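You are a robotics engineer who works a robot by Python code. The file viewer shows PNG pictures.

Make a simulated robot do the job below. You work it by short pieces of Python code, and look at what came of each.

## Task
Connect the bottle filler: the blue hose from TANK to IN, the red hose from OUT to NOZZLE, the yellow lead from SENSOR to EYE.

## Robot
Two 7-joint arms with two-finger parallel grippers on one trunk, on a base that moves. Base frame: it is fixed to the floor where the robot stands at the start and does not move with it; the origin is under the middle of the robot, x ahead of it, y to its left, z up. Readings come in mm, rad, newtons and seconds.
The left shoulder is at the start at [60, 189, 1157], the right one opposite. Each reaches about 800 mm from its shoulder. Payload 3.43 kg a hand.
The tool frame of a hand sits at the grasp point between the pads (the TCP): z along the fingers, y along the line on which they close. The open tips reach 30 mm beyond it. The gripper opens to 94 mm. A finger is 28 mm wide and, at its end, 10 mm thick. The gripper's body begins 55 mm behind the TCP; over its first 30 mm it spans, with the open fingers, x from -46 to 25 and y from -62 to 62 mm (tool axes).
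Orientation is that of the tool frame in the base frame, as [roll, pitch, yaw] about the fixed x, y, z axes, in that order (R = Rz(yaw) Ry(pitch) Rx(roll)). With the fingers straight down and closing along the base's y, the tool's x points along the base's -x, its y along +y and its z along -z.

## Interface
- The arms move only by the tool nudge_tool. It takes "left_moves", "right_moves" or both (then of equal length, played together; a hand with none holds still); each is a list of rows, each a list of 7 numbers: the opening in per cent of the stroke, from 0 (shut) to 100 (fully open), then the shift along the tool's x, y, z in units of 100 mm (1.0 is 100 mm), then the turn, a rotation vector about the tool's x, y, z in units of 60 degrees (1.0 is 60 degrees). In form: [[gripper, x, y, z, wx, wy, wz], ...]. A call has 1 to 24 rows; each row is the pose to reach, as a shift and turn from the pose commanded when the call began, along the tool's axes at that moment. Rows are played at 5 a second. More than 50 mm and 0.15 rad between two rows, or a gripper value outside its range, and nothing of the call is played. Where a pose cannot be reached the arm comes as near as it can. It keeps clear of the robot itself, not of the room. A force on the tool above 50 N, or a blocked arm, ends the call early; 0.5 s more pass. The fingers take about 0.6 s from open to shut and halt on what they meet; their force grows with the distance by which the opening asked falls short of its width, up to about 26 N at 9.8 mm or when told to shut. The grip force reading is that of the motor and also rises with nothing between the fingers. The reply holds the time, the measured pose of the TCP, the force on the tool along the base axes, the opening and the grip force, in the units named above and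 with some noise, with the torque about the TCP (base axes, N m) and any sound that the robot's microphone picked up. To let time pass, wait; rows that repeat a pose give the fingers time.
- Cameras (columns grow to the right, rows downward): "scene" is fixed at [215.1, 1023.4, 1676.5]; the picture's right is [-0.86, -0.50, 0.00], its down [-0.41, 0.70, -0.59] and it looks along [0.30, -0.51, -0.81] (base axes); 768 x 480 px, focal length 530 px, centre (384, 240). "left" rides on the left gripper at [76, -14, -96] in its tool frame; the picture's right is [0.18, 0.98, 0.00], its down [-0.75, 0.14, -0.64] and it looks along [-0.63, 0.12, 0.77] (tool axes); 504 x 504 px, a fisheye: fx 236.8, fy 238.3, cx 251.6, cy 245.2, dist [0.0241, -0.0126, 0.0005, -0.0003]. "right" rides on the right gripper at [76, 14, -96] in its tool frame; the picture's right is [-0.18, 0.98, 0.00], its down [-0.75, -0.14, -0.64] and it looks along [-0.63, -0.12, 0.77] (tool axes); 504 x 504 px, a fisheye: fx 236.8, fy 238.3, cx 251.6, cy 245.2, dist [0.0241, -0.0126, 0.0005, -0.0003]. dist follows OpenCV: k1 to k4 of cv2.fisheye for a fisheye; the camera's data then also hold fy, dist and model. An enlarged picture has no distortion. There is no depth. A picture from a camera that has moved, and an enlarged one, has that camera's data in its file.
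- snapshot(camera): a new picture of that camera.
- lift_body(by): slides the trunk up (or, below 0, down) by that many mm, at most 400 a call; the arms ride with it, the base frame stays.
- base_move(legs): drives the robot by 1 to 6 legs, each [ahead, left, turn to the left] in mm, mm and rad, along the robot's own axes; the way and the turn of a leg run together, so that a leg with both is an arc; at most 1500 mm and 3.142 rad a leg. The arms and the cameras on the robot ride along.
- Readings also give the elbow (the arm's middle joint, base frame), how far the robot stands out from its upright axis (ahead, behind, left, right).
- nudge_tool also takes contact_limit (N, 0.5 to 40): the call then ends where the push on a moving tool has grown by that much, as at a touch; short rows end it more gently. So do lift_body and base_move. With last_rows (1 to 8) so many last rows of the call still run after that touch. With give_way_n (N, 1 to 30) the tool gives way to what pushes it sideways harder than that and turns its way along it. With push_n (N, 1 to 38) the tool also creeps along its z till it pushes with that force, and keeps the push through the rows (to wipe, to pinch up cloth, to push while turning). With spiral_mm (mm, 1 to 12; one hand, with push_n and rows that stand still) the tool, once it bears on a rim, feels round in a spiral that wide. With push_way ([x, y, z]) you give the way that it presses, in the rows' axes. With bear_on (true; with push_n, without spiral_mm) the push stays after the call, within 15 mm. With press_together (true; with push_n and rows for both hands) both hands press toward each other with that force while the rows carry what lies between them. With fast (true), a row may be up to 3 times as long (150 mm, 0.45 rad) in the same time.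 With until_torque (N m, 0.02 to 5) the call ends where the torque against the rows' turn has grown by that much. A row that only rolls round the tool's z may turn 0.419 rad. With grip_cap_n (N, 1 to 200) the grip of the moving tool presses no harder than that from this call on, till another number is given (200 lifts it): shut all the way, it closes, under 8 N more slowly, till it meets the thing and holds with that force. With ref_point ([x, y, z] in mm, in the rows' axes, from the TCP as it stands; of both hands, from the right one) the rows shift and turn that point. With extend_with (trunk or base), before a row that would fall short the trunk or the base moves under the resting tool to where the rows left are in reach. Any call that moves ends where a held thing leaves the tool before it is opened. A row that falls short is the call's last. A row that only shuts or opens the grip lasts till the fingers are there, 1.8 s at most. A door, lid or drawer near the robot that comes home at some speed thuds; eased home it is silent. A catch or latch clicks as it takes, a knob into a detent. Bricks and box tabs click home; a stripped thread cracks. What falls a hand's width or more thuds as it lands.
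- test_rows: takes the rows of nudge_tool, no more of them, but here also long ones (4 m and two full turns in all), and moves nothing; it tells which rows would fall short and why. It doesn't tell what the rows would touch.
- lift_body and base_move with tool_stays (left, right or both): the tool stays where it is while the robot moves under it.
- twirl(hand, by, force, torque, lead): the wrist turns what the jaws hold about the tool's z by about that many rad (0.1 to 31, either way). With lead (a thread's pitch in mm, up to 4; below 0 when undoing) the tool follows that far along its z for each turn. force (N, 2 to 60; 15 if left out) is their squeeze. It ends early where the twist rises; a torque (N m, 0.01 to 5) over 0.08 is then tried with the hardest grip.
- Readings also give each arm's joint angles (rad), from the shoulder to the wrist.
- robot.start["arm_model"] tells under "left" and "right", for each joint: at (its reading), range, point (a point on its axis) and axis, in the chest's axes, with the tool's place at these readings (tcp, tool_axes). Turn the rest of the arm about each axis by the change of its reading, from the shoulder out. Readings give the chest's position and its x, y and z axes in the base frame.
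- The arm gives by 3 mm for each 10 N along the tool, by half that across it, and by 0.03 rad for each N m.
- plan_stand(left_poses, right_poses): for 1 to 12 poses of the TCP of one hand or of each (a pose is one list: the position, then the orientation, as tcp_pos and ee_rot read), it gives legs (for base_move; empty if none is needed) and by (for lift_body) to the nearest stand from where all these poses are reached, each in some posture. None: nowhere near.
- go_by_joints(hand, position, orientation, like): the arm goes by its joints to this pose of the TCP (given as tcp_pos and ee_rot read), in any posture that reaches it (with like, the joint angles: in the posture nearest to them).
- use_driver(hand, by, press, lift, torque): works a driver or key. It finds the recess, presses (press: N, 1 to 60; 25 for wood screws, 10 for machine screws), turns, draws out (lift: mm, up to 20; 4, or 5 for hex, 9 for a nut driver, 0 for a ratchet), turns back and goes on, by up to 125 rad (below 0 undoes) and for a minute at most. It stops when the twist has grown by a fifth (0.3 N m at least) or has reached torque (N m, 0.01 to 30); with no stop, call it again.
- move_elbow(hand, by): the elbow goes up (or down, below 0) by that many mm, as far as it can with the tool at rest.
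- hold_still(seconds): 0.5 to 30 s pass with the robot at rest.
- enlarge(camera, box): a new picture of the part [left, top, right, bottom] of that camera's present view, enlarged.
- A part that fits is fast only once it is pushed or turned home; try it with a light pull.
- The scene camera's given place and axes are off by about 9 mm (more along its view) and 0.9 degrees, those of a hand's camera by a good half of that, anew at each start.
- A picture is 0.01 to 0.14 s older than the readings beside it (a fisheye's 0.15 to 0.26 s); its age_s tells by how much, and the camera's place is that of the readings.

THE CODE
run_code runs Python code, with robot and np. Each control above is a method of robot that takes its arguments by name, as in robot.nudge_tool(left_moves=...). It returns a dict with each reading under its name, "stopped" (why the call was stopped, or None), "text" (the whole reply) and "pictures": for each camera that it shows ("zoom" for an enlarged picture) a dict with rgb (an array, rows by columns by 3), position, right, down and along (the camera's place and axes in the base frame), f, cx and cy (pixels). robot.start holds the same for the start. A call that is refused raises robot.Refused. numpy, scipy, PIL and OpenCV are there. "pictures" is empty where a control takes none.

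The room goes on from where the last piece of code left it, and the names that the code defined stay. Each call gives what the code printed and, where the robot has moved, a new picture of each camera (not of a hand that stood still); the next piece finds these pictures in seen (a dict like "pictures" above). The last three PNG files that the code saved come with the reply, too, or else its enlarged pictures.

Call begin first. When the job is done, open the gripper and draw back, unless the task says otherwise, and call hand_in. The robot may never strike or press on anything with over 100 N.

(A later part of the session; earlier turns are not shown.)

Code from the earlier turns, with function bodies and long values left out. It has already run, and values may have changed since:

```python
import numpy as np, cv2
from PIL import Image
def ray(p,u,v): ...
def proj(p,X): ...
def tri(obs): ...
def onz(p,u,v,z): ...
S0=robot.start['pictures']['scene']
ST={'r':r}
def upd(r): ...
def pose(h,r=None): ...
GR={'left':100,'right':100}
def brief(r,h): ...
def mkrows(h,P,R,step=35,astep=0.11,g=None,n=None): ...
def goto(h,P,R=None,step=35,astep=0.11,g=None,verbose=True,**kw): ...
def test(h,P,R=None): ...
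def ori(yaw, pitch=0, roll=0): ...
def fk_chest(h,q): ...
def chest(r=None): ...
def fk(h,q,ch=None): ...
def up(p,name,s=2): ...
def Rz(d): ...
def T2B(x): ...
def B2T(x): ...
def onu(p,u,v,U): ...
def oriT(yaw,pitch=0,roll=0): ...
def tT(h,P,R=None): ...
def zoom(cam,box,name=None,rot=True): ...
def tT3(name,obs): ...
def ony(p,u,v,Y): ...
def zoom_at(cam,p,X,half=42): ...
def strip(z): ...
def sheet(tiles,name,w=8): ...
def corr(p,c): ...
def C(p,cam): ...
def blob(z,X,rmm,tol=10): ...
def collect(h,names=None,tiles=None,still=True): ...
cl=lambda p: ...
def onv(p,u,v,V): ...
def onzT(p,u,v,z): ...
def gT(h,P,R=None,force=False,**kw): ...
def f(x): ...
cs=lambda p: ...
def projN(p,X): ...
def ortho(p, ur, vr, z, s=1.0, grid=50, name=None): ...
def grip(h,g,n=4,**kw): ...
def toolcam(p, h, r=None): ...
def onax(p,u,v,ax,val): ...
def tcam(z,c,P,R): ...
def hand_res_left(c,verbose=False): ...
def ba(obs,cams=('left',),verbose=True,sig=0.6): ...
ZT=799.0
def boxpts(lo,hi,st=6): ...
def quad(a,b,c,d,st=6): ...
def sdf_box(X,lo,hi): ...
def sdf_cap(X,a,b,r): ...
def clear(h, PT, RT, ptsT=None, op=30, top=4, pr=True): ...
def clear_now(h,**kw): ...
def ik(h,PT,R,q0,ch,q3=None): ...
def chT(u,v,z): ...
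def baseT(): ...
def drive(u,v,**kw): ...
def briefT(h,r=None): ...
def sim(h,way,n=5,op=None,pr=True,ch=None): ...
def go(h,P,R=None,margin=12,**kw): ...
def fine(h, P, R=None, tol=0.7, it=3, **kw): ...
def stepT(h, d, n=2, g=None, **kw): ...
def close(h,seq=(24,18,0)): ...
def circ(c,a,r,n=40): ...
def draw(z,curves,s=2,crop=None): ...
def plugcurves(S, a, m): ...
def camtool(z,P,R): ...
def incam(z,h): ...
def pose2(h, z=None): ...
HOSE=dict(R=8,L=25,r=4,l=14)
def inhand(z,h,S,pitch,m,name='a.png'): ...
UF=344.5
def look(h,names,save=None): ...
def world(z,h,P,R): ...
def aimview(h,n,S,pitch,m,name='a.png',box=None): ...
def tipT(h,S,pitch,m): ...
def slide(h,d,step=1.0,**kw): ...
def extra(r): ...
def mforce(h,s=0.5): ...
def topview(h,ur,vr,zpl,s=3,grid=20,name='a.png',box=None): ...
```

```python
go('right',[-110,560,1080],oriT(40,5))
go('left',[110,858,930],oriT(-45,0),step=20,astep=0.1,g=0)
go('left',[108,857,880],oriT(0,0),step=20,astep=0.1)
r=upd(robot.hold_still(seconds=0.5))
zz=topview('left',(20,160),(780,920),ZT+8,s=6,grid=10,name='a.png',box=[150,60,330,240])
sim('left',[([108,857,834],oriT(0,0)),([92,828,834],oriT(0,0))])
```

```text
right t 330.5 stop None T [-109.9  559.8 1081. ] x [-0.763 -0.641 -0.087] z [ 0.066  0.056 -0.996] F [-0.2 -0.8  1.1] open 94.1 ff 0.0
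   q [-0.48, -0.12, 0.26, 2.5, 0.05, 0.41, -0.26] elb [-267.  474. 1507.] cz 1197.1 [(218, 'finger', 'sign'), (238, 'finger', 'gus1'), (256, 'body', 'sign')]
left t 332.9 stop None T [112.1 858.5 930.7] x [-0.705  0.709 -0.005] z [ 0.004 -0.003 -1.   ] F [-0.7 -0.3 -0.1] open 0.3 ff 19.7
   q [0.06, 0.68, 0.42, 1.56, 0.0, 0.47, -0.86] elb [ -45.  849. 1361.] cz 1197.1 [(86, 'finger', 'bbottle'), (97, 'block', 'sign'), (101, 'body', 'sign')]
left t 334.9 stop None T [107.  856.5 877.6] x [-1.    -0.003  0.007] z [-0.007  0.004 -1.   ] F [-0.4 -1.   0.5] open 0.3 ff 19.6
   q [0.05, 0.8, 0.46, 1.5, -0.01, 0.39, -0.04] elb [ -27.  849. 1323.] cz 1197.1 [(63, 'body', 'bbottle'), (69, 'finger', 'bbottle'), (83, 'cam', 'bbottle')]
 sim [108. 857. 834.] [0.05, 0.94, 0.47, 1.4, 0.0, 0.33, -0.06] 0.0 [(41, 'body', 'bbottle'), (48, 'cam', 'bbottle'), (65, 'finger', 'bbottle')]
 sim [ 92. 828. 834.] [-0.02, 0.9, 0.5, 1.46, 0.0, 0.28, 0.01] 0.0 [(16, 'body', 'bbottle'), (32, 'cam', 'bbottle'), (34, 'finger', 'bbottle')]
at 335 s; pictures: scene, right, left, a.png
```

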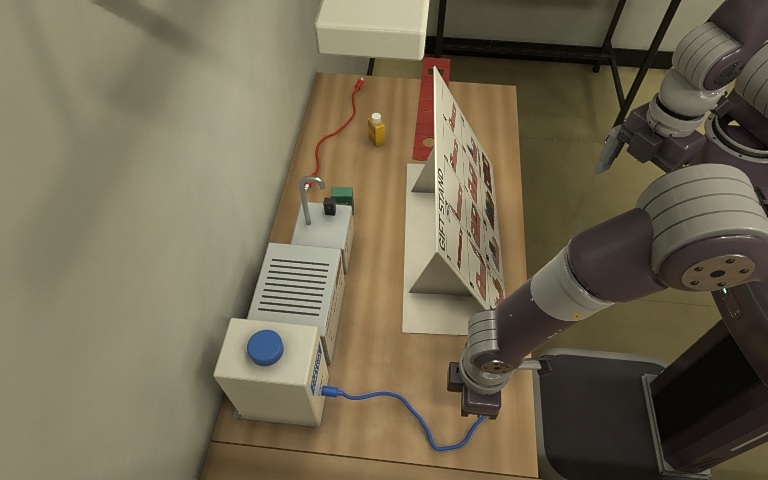

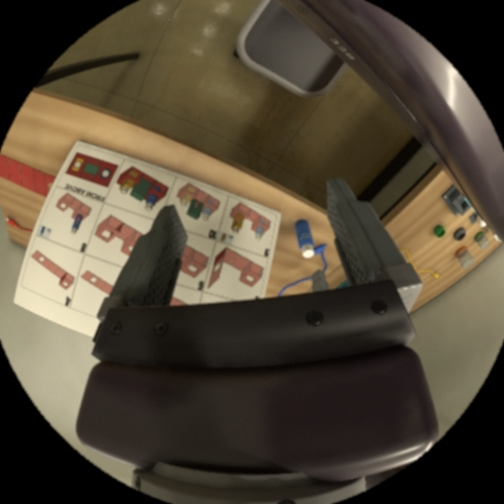

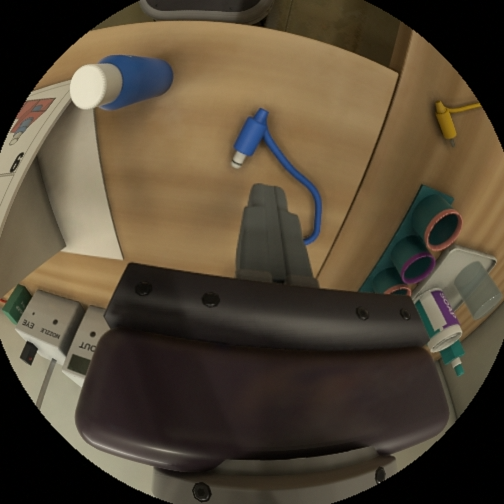

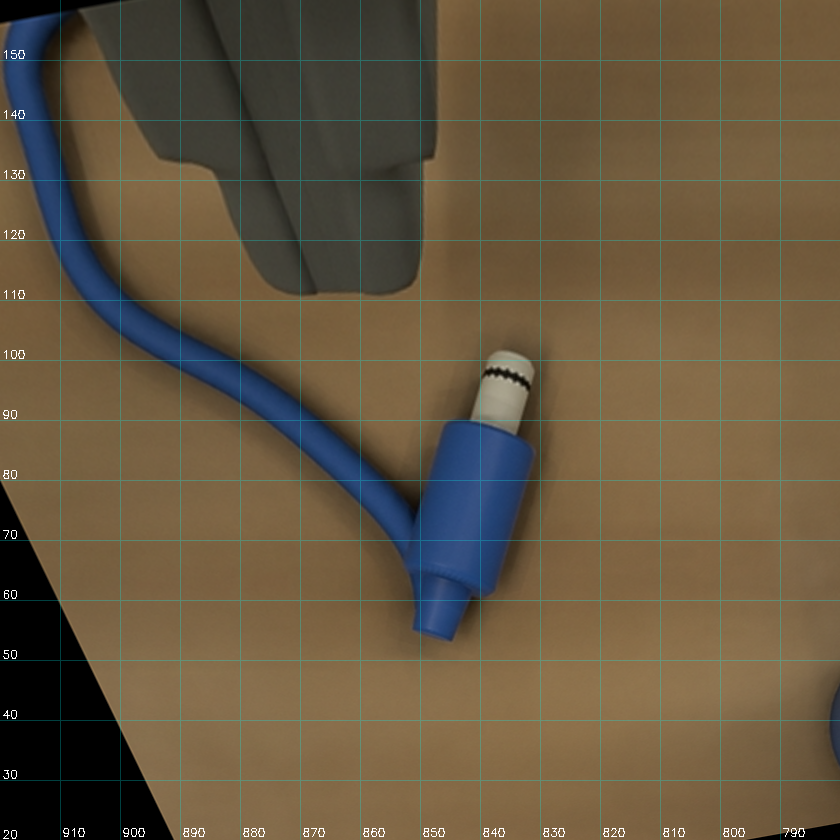

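```python
fine('left',[107,853,846],oriT(0,0))
r=slide('left',[0,0,-13],step=2,contact_limit=4); print(mforce('left'))
r=slide('left',[-3,-14,0],step=1.5,contact_limit=4)
r=slide('left',[-8,-12,0],step=1.5,contact_limit=4); print(mforce('left')); briefT('left')
zz=topview('left',(20,160),(780,920),ZT+8,s=6,grid=10,name='a.png',box=[150,60,330,240])
```

```text
left t 338.4 stop None T [106.5 853.7 845.6] x [-1.     0.001  0.001] z [-0.001  0.004 -1.   ] F [ 0.2  1.1 -0.4] open 0.3 ff 19.8
   q [0.04, 0.89, 0.48, 1.44, -0.01, 0.34, -0.04] elb [ -17.  846. 1295.] cz 1197.1 [(41, 'body', 'bbottle'), (54, 'cam', 'bbottle'), (66, 'finger', 'bbottle')]
[-0.052  0.101 -0.14 ]
[0.087 0.401 0.28 ]
left t 345.9 stop None T [ 95.7 826.5 832.4] x [-1.     0.001  0.001] z [-0.001  0.004 -1.   ] F [-0.1 -0.3 -1.1] open 0.3 ff 19.9
   q [-0.02, 0.9, 0.5, 1.45, -0.01, 0.29, 0.03] elb [ -16.  828. 1289.] cz 1197.1 [(19, 'body', 'bbottle'), (29, 'cam', 'bbottle'), (39, 'finger', 'bbottle')]
at 346 s; pictures: scene, left, a.png
```

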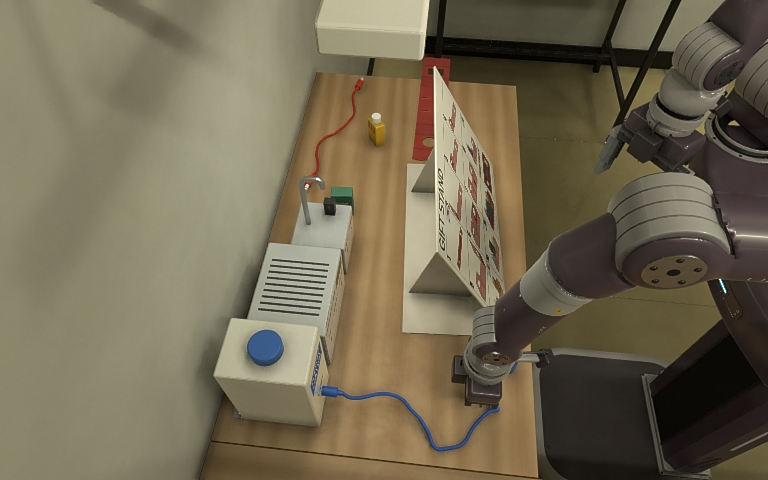

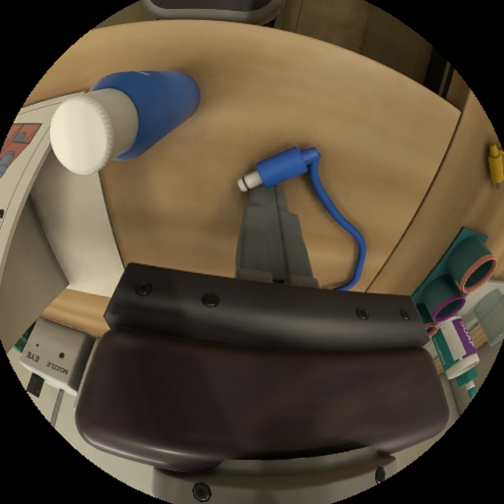

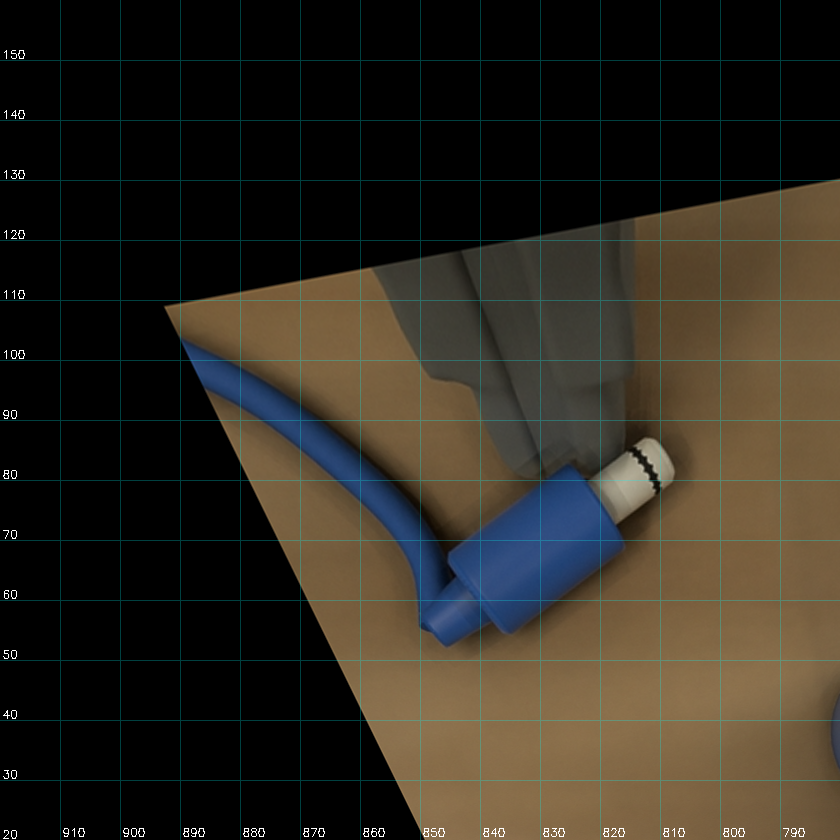

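```python
r=slide('left',[5,4,0],step=2)
go('left',[98,832,885],oriT(0,0),step=12)
go('left',[69,833,885],oriT(-53,12),step=12,astep=0.09,g=27)
r=upd(robot.hold_still(seconds=0.5))
zz=topview('left',(20,160),(780,920),ZT+8,s=6,grid=10,name='a.png',box=[170,80,330,240])
sim('left',[([67.6,830.5,833],oriT(-53,12)),([58,826,835],oriT(-80,12)),([50,828,833],oriT(-102,12))])
```

```text
left t 348.5 stop None T [ 99.1 831.7 885.7] x [-1.     0.002 -0.001] z [ 0.001 -0.005 -1.   ] F [ 0.4 -0.2 -0.2] open 0.3 ff 20.3
   q [-0.01, 0.75, 0.48, 1.54, 0.01, 0.36, -0.01] elb [ -33.  833. 1333.] cz 1197.1 [(45, 'finger', 'bbottle'), (61, 'body', 'bbottle'), (70, 'body', 'sign')]
left t 351.2 stop None T [ 67.2 832.8 886.2] x [-0.588  0.782 -0.207] z [ 0.124 -0.165 -0.978] F [ 0.6 -0.1  0.5] open 25.0 ff 0.1
   q [0.09, 0.4, 1.03, 1.38, 0.68, 0.29, -1.67] elb [ -80.  855. 1332.] cz 1197.1 [(21, 'finger', 'bbottle'), (62, 'body', 'bbottle'), (67, 'block', 'bbottle')]
 sim [ 67.6 830.5 833. ] [0.09, 0.54, 1.14, 1.17, 0.79, 0.25, -1.78] 0.0 [(12, 'body', 'bbottle'), (18, 'finger', 'bbottle'), (23, 'block', 'bbottle')]
 sim [ 58. 826. 835.] [0.09, 0.54, 1.15, 1.12, 0.61, 0.37, -2.07] 0.0 [(13, 'body', 'bbottle'), (15, 'block', 'bbottle'), (18, 'finger', 'bbottle')]
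 sim [ 50. 828. 833.] [0.1, 0.57, 1.14, 1.08, 0.46, 0.46, -2.31] 0.0 [(16, 'block', 'bbottle'), (22, 'finger', 'bbottle'), (28, 'body', 'bbottle')]
at 352 s; pictures: scene, left, a.png
```

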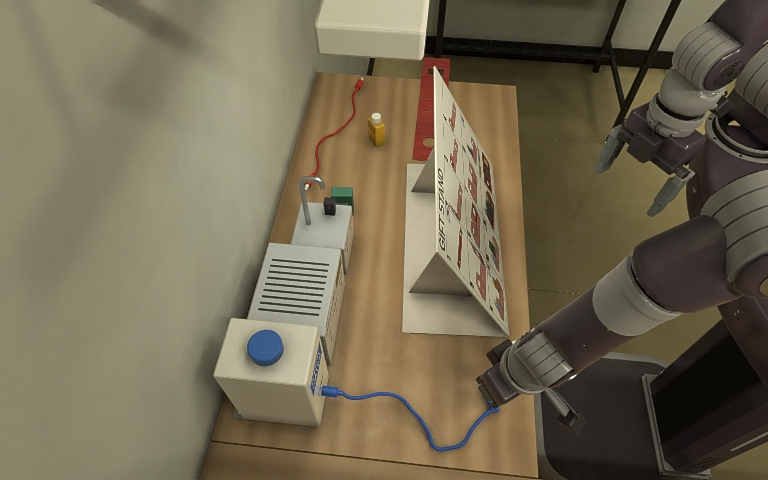

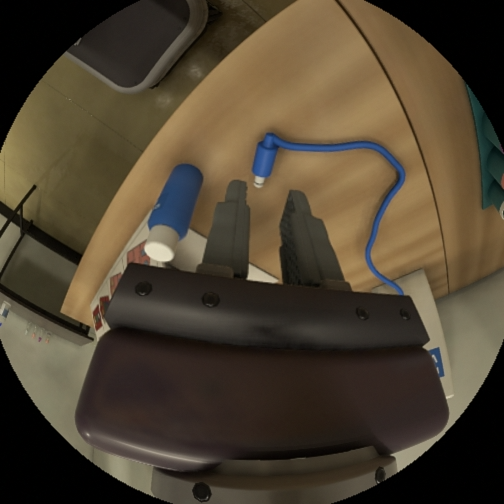

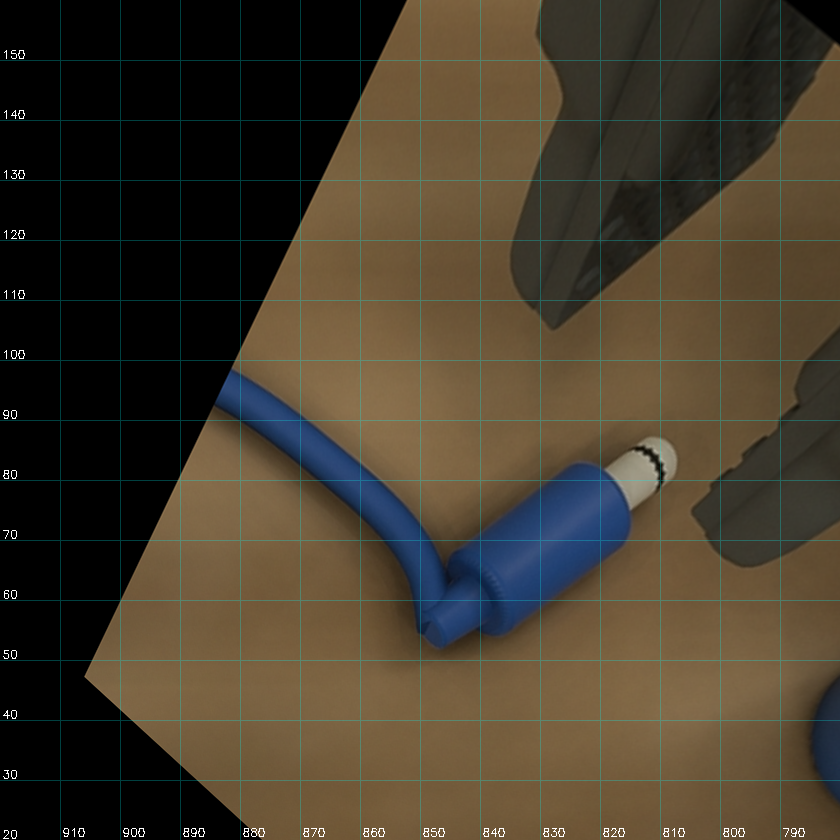

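```python
go('left',[68,831,848],oriT(-53,12),step=8,margin=8,contact_limit=4)
fine('left',[68,831,842],oriT(-53,12))
r=slide('left',[0,0,-8],step=1.5,contact_limit=4); print(mforce('left'))
close('left',(18,0))
J=np.array([54.5,848.5])
for yw,dv in((-65,1),(-78,2),(-90,3),(-100,4)):
    f=np.array([np.cos(np.radians(yw)),np.sin(np.radians(yw))]); c=J+22*f+[0,dv]
    go('left',[c[0],c[1],834.5],oriT(yw,12),step=4,astep=0.05,margin=8,contact_limit=5)
for g in (22,28,34):
    r=upd(robot.nudge_tool(left_moves=[[g,0,0,0,0,0,0]]*2)); extra(r)
GR['left']=34; print(mforce('left',0.8))
zz=topview('left',(0,120),(780,900),ZT+8.5,s=7,grid=10,name='a.png',box=[190,120,340,270])
```

```text
left t 353.6 stop None T [ 68.8 831.6 847.7] x [-0.588  0.782 -0.205] z [ 0.122 -0.164 -0.979] F [ 0.6 -0.5  0. ] open 25.0 ff 0.1
   q [0.09, 0.49, 1.11, 1.24, 0.75, 0.26, -1.74] elb [ -71.  855. 1298.] cz 1197.1 [(19, 'finger', 'bbottle'), (24, 'body', 'bbottle'), (33, 'block', 'bbottle')]
left t 355.2 stop None T [ 68.5 829.5 842.9] x [-0.589  0.782 -0.204] z [ 0.118 -0.166 -0.979] F [0.3 0.3 0.9] open 25.0 ff 0.0
   q [0.08, 0.51, 1.11, 1.22, 0.75, 0.26, -1.74] elb [ -69.  853. 1293.] cz 1197.1 [(17, 'finger', 'bbottle'), (20, 'body', 'bbottle'), (29, 'block', 'bbottle')]
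[0.065 0.069 0.15 ]
F [-0.013 -0.005 -0.16 ]
left t 359.4 stop None T [ 68.5 830.3 833.8] x [-0.59   0.781 -0.204] z [ 0.118 -0.166 -0.979] F [ 0.3  1.1 -0.1] open 13.6 ff 25.9
   q [0.08, 0.54, 1.12, 1.19, 0.76, 0.26, -1.75] elb [ -67.  854. 1285.] cz 1197.1 [(12, 'body', 'bbottle'), (22, 'finger', 'bbottle'), (24, 'block', 'bbottle')]
left t 360.9 stop None T [ 65.1 829.2 835.1] x [-0.41   0.888 -0.206] z [ 0.088 -0.186 -0.979] F [ 0.4 -0.8  0.7] open 13.6 ff 25.8
   q [0.09, 0.52, 1.15, 1.15, 0.7, 0.31, -1.9] elb [ -70.  856. 1284.] cz 1197.1 [(17, 'body', 'bbottle'), (18, 'block', 'bbottle'), (22, 'finger', 'bbottle')]
left t 362.3 stop None T [ 57.7 830.  835.5] x [-0.205  0.957 -0.207] z [ 0.046 -0.202 -0.978] F [ 0.2 -0.1  0.1] open 13.6 ff 25.9
   q [0.1, 0.52, 1.17, 1.12, 0.62, 0.36, -2.05] elb [ -71.  857. 1281.] cz 1197.1 [(18, 'block', 'bbottle'), (24, 'finger', 'bbottle'), (27, 'body', 'bbottle')]
left t 363.6 stop None T [ 55.4 828.5 833.5] x [-0.003  0.979 -0.205] z [-0.001 -0.205 -0.979] F [ 1.1 -1.4  3.3] open 13.6 ff 25.8
   q [0.1, 0.54, 1.16, 1.1, 0.52, 0.42, -2.16] elb [ -69.  858. 1279.] cz 1196.9 [(17, 'block', 'bbottle'), (26, 'finger', 'bbottle'), (33, 'body', 'bbottle')]
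left t 365.1 stop stopped in row 4 (left hand): the force on the tool changed by as much as was asked; the commanded pose now lies on the row's line, as far along as the tool got T [ 51.6 830.6 834.7] x [ 0.134  0.968 -0.213] z [-0.032 -0.211 -0.977] F [-0.   0.4  0.3] open 13.6 ff 26.2
   q [0.1, 0.55, 1.13, 1.11, 0.49, 0.45, -2.27] elb [ -66.  858. 1278.] cz 1193.7 [(20, 'block', 'bbottle'), (27, 'finger', 'bbottle'), (36, 'body', 'bbottle')]
[-0.194  0.2    0.18 ]
at 369 s; pictures: scene, left, a.png
```

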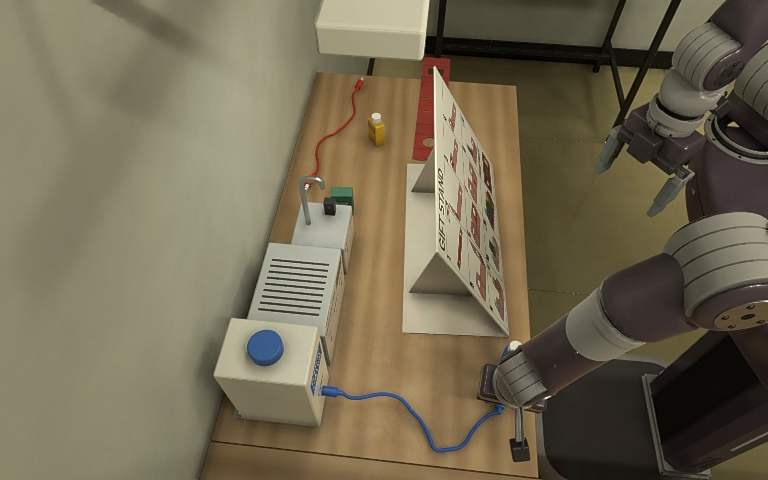

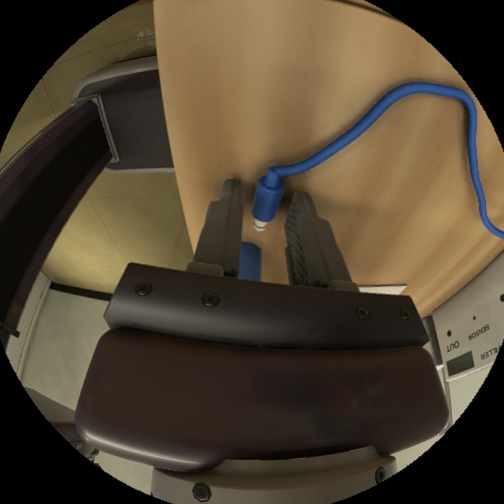

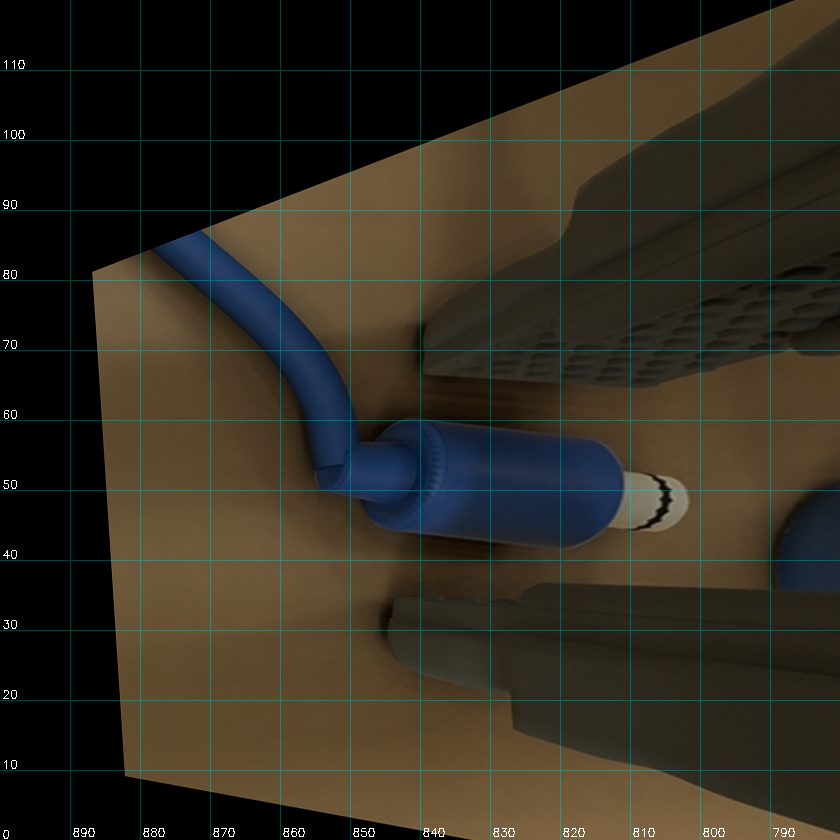

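```python
r=slide('left',[1.3,9,-1.3],step=1.5,contact_limit=4); print(mforce('left'))
z=zoom('left',[200,130,330,260],'b.png')
close('left')
RG=ST['r']; PG,RGm=pose2('left'); print('grasp pose',B2T(PG))
r=slide('left',[3,6,20],step=3); print(mforce('left'))
ZG=zoom('left',[200,150,330,280]); PIT=12.2
Image.fromarray(np.hstack([inhand(ZG,'left',S,PIT,HOSE) for S in([-17.5,0.2,28.5],[-18.5,0.2,29.5])])).save('a.png')
```

```text
[-0.096  0.055 -0.25 ]
F [ 0.077 -0.356  0.04 ]
left t 374.0 stop None T [ 52.5 838.5 833.5] x [ 0.131  0.968 -0.214] z [-0.031 -0.212 -0.977] F [-0.4 -0.2 -0.6] open 13.8 ff 26.2
   q [0.13, 0.56, 1.13, 1.1, 0.48, 0.46, -2.29] elb [ -66.  864. 1276.] cz 1193.8 [(26, 'block', 'bbottle'), (35, 'finger', 'bbottle'), (43, 'body', 'bbottle')]
grasp pose [ 52.654 839.248 833.081]
[ 0.337  0.251 -0.77 ]
at 376 s; pictures: scene, left, b.png, a.png
```

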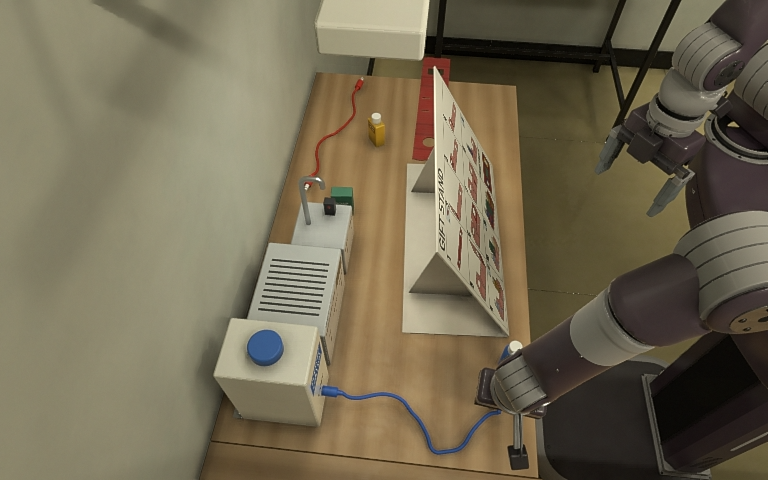

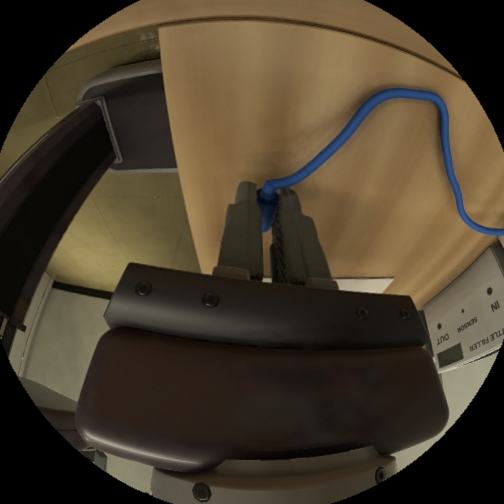

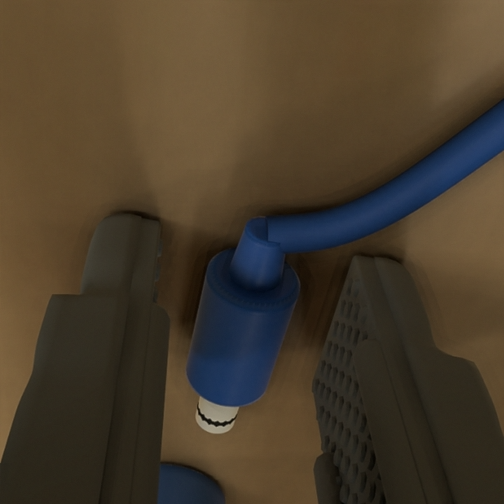

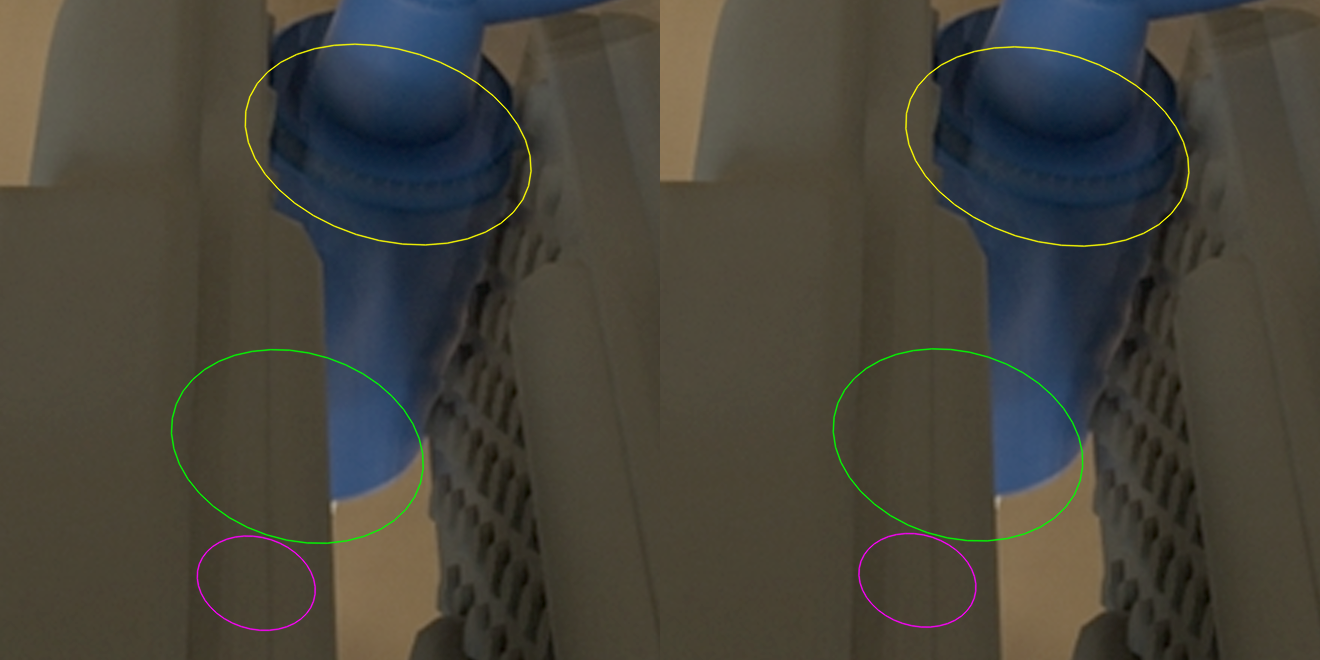

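```python
SH=np.array([-14.0,0.2,28.7])
Image.fromarray(np.hstack([inhand(ZG,'left',S,PIT,HOSE) for S in(SH,[-15.2,0.2,30.0])])).save('b.png')
go('right',[-80,330,1130],oriT(-20,0)); go('right',[-230,180,1150],oriT(-70,0))
go('left',[125,855,865],oriT(-75,10),step=8,astep=0.06)
go('left',[190,825,872],oriT(-45,8),step=8,astep=0.06)
drive(-260,600,tool_stays='left'); briefT('left')
go('left',[250,785,875],oriT(-15,8),step=8,astep=0.06)
go('left',[280,759,873],oriT(0,PIT),step=8,astep=0.06)
print(mforce('left'))
zz=aimview('left','IN',SH,PIT,HOSE)
```

```text
right t 379.0 stop None T [ -80.6  329.7 1128.9] x [-0.941  0.337 -0.005] z [ 0.006  0.003 -1.   ] F [0.4 0.2 0.5] open 94.1 ff 0.0
   q [0.53, -0.06, 0.16, 2.28, 0.01, 0.75, -0.19] elb [-264.  433. 1507.] cz 1193.8 [(238, 'finger', 'sign'), (239, 'finger', 'gus2'), (268, 'block', 'sign')]
right t 381.5 stop None T [-229.5  180.  1150.5] x [-0.339  0.941  0.002] z [-0.009 -0.001 -1.   ] F [ 0.6  0.3 -0.4] open 94.1 ff 0.0
   q [1.32, 0.0, 0.13, 2.14, -0.01, 0.87, -0.08] elb [-286.  401. 1505.] cz 1193.3 [(374, 'finger', 'sign'), (400, 'finger', 'gus2'), (411, 'body', 'sign')]
left t 383.8 stop None T [124.4 855.4 866.5] x [-0.258  0.95  -0.174] z [ 0.046 -0.168 -0.985] F [ 0.4 -0.6 -0.3] open 13.8 ff 26.3
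   q [0.13, 0.65, 0.91, 1.05, 0.35, 0.52, -1.75] elb [ -48.  867. 1286.] cz 1193.3 [(68, 'body', 'bbottle'), (74, 'finger', 'bbottle'), (83, 'block', 'bbottle')]
left t 386.3 stop None T [189.9 823.8 870.9] x [-0.699  0.702 -0.139] z [ 0.098 -0.098 -0.99 ] F [-0.2 -0.   0.8] open 13.8 ff 25.7
   q [0.02, 0.85, 0.7, 0.94, 0.19, 0.57, -0.97] elb [ -22.  840. 1267.] cz 1193.3 [(70, 'body', 'sign'), (81, 'flange', 'sign'), (81, 'wrist', 'sign')]
base None [-257.3  598.4    0.1] [495.0, 258.0, 300.0, 513.0]
left t 389.4 stop None T [189.6 825.1 871.7] x [-0.697  0.703 -0.141] z [ 0.1   -0.099 -0.99 ] F [-0.6  0.5  0.1] open 13.8 ff 25.9
   q [0.15, 0.5, 1.0, 1.25, 0.36, 0.33, -1.27] elb [  34.  824. 1312.] cz 1194.4 [(71, 'body', 'sign'), (82, 'flange', 'sign'), (83, 'wrist', 'sign')]
left t 391.9 stop None T [248.8 786.2 874.7] x [-0.958  0.254 -0.137] z [ 0.133 -0.032 -0.991] F [-1.1  0.5 -0.3] open 13.8 ff 26.3
   q [0.0, 0.7, 0.75, 1.2, 0.1, 0.36, -0.35] elb [  64.  788. 1299.] cz 1193.4 [(37, 'wrist', 'sign'), (40, 'flange', 'sign'), (41, 'forearm', 'sign')]
left t 394.0 stop None T [281.  757.4 872.9] x [-0.976  0.005 -0.216] z [ 0.216 -0.002 -0.976] F [-0.6 -1.  -0.3] open 13.8 ff 26.4
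   q [-0.08, 0.76, 0.72, 1.14, -0.04, 0.31, 0.1] elb [  70.  767. 1289.] cz 1193.4 [(15, 'cam', 'sign'), (17, 'wrist', 'sign'), (21, 'flange', 'sign')]
[-0.061 -0.369  0.18 ]
tip [314.3 757.7 847.3] port-tip [29.8 12.2  1.4] axis [ 1.    -0.004  0.004]
at 395 s; pictures: scene, right, left, b.png, a.png
```

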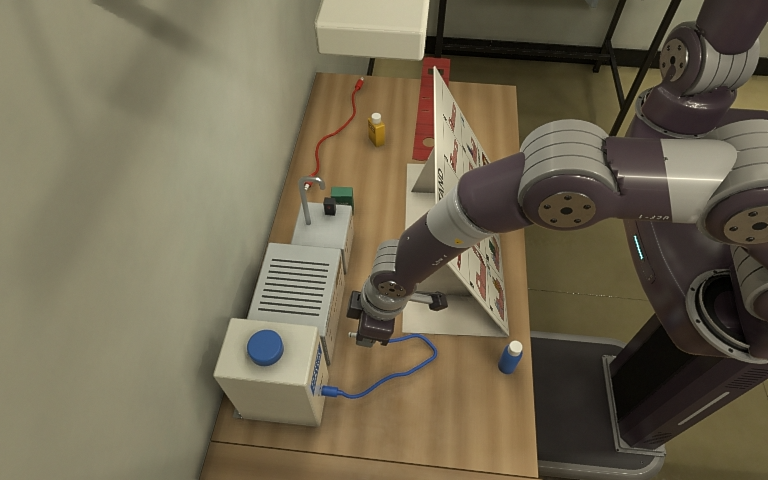

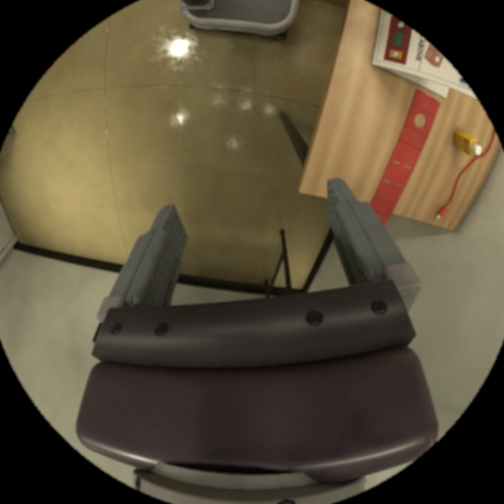

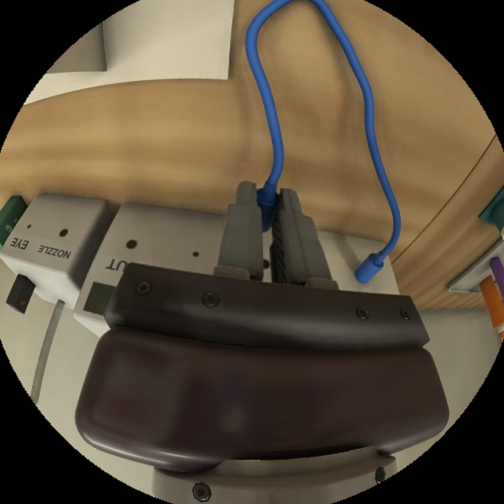

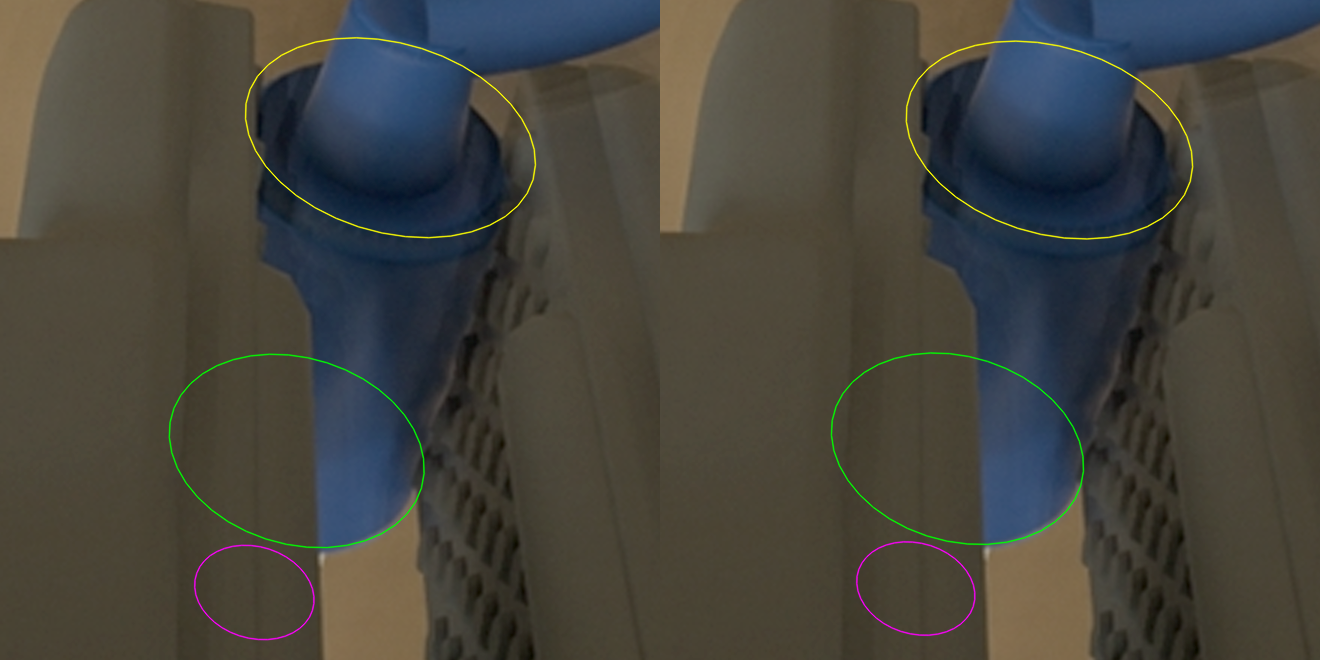

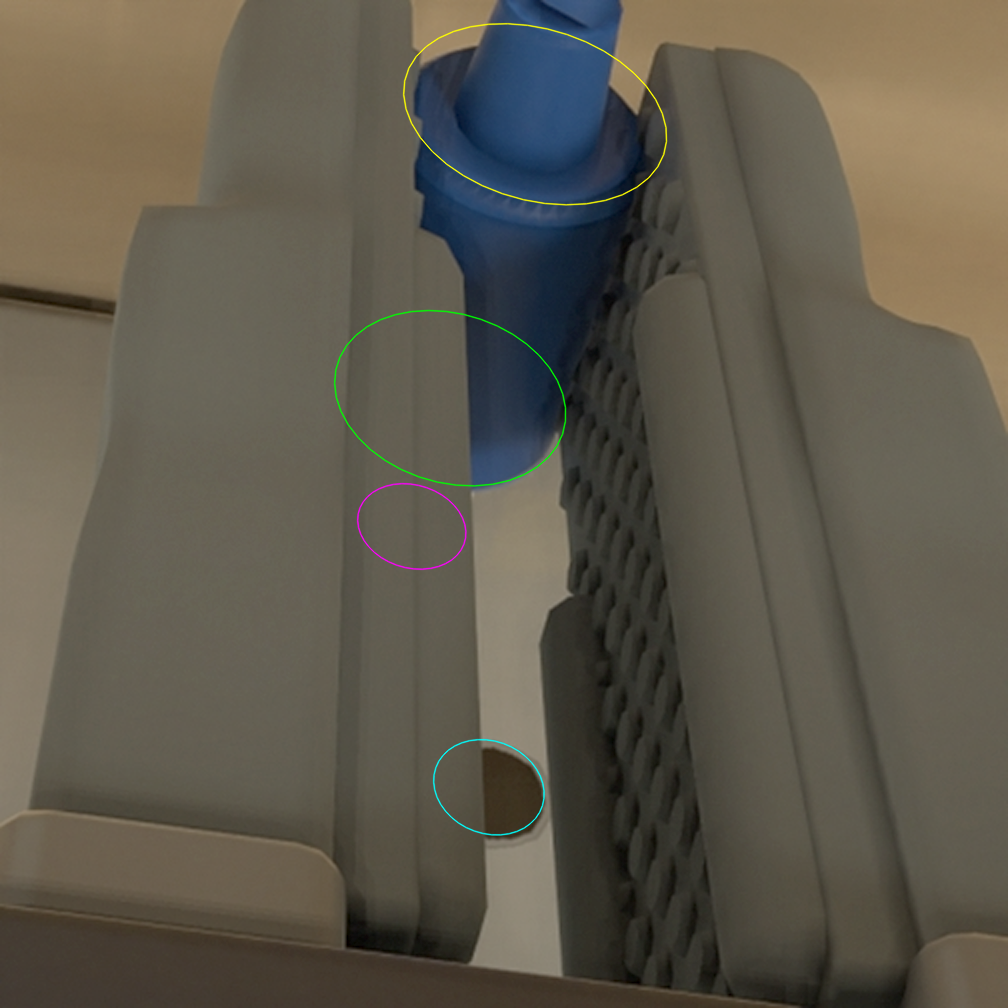

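```python
PIT=13.3; SH=np.array([-14.8,0.2,29.2])
go('left',[297,759,875],oriT(0,PIT),step=6,astep=0.06); print(mforce('left'))
zz=aimview('left','IN',SH,PIT,HOSE)
def sideview(h,S,pitch,m,name='b.png',half=30):
    P,R=pose2(h); a=np.array([-np.cos(np.radians(pitch)),0,np.sin(np.radians(pitch))])
    u,v=proj(cs(S0),P+R@S); z=zoom('scene',[u-half*1.6,v-half,u+half*1.6,v+half])
    w=ST['r'][h+'_opening']/2+10
    fing=np.array([P+R@np.array(x) for x in[(-14,w,0),(-14,w,30),(14,w,30),(14,w,0)]])
    Image.fromarray(draw(cs(z),plugcurves(P+R@S,R@a,m)+[(fing,(255,0,0))],2,None)).save(name); return z
sideview('left',SH,PIT,HOSE);
```

```text
left t 395.4 stop None T [296.1 760.  874.5] x [-0.974 -0.    -0.227] z [ 0.227 -0.001 -0.974] F [ 0.3  0.1 -0.3] open 13.8 ff 26.4
   q [-0.07, 0.8, 0.68, 1.09, -0.04, 0.34, 0.1] elb [  75.  768. 1283.] cz 1193.4 [(25, 'block', 'pump'), (27, 'cam', 'sign'), (28, 'finger', 'pump')]
[-0.202  0.017 -0.15 ]
tip [331.2 760.1 849.5] port-tip [12.9  9.8 -0.8] axis [ 1.     0.    -0.005]
at 396 s; pictures: scene, left, a.png, b.png
```

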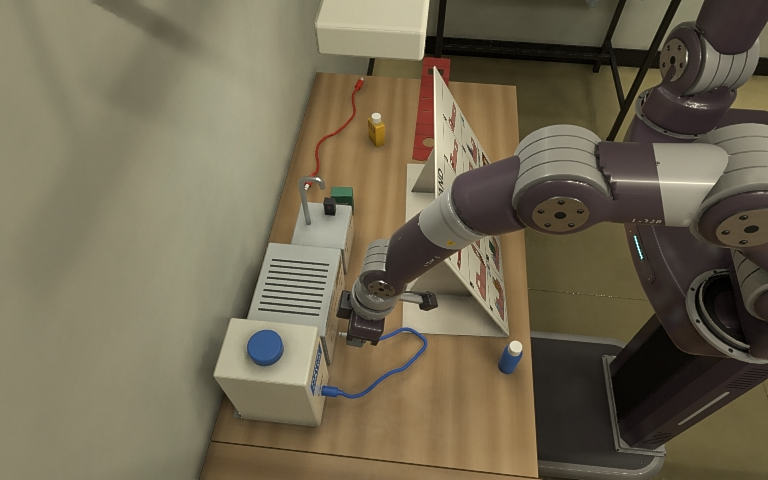

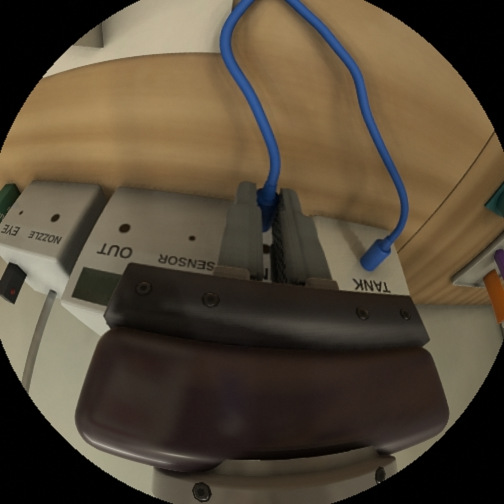

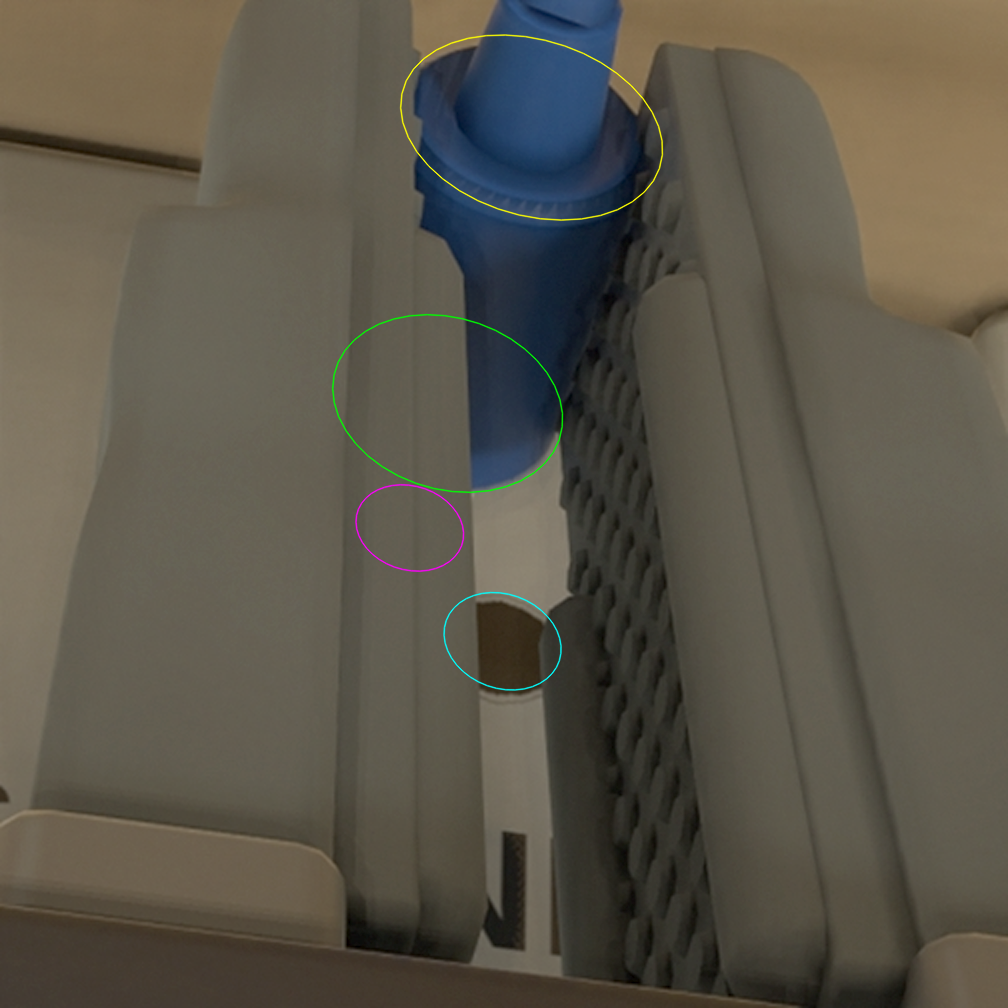

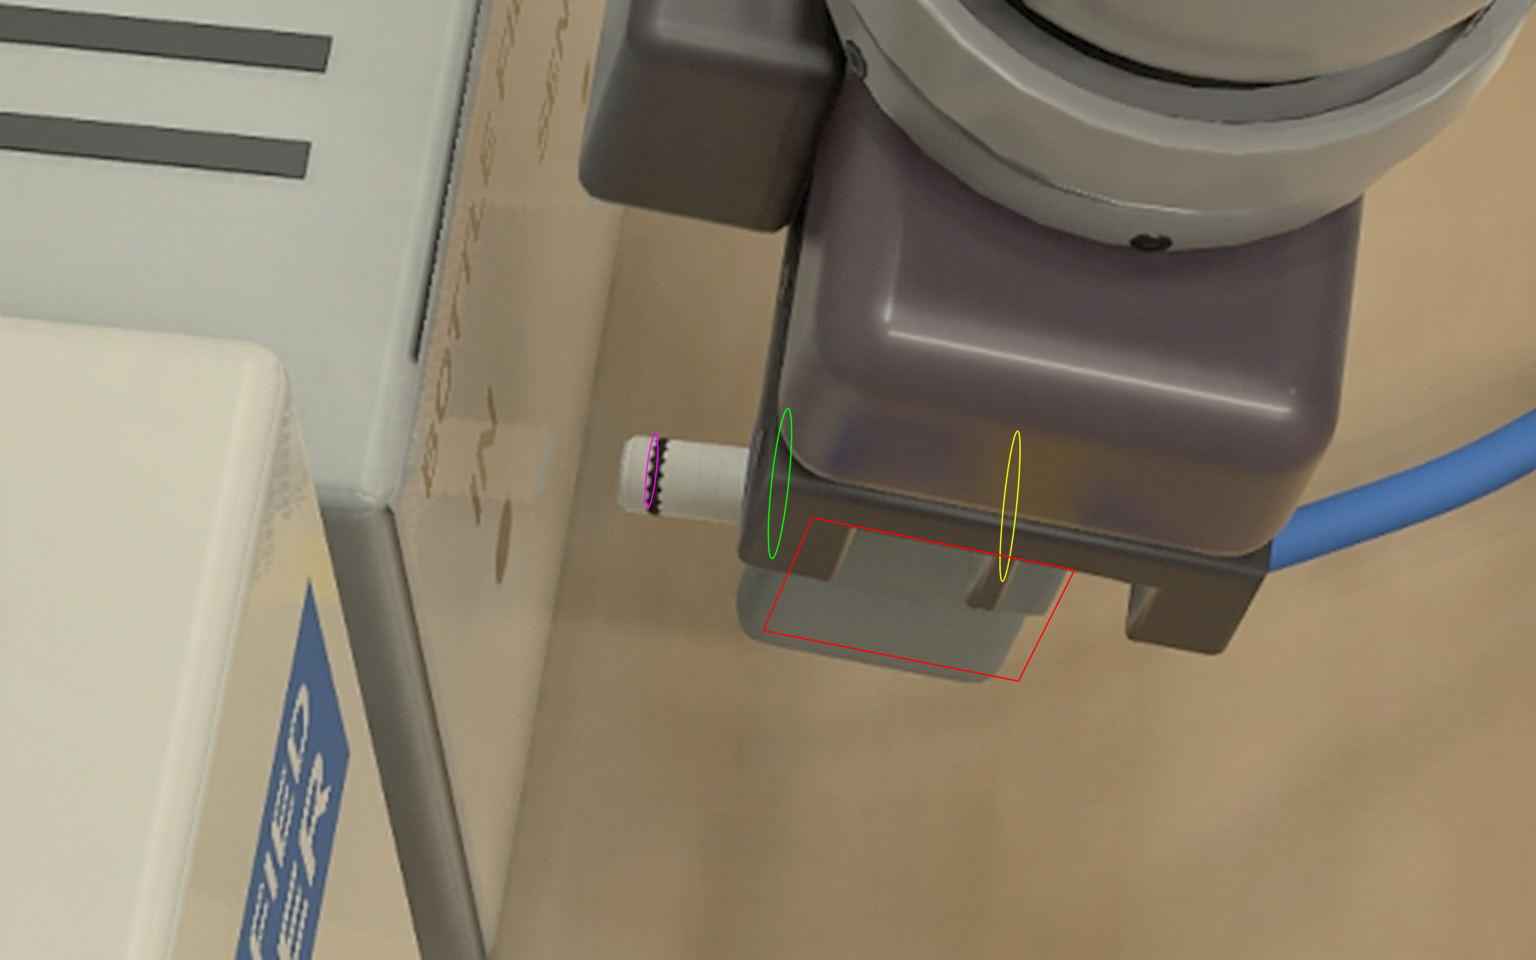

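```python
stepT('left',[8,9.7,0]); print(mforce('left'), tipT('left',SH,PIT,HOSE).round(1))
def insert(h,S,pit,m,fmax=15,n=14,d=2.0):
    for i in range(n):
        r=slide(h,[d,0,0],contact_limit=12); F=mforce(h); t=tipT(h,S,pit,m); print(t.round(1),F.round(1))
        if r['stopped'] or abs(F[0])>fmax or np.hypot(F[1],F[2])>5: break
        if t[0]<UF+2.5 and abs(F[0])>4.5: print('on the rim?'); break
    briefT(h); return F
F=insert('left',SH,PIT,HOSE)
zz=aimview('left','IN',SH,PIT,HOSE); sideview('left',SH,PIT,HOSE);
```

```text
[ 0.053  0.185 -0.26 ] [340.3 770.1 849.5]
[341.3 769.4 849.1] [-0.4  0.   0.1]
[344.2 770.5 849.1] [-0.2  0.  -0.2]
[344.3 770.  849.5] [-1.1  0.4  0.5]
[347.  769.  849.5] [-2.8  0.4  1.9]
[348.  769.6 849.6] [-5.6  0.7  2.4]
[350.1 769.2 850.1] [-3.3  1.1  1.7]
[351.2 769.4 849.6] [-5.7  0.7  2.5]
[352.2 769.6 850.7] [-7.8  1.2  3.1]
[352.5 770.4 850. ] [-10.9   0.3   3.2]
[353.1 769.3 849. ] [-13.3  -0.    3.6]
   text: heard: snap
[357.  769.9 850.4] [-9.6  0.3  3.3]
[357.5 769.8 849.8] [-12.7   0.5   3.9]
[356.3 769.6 849.8] [-16.6   0.1   4.4]
left t 412.9 stop None T [321. 768. 875.] x [-0.978 -0.002 -0.207] z [ 0.207 -0.    -0.978] F [-17.4   0.    4.8] open 13.8 ff 25.9
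   q [-0.04, 0.92, 0.58, 0.96, -0.02, 0.46, 0.06] elb [  84.  775. 1267.] cz 1194.5 [(4, 'finger', 'pump'), (11, 'body', 'tank'), (17, 'block', 'pump')]
tip [356.3 769.6 849.8] port-tip [-12.2   0.3  -1.2] axis [ 1.     0.002 -0.024]
at 413 s; pictures: scene, left, a.png, b.png
```

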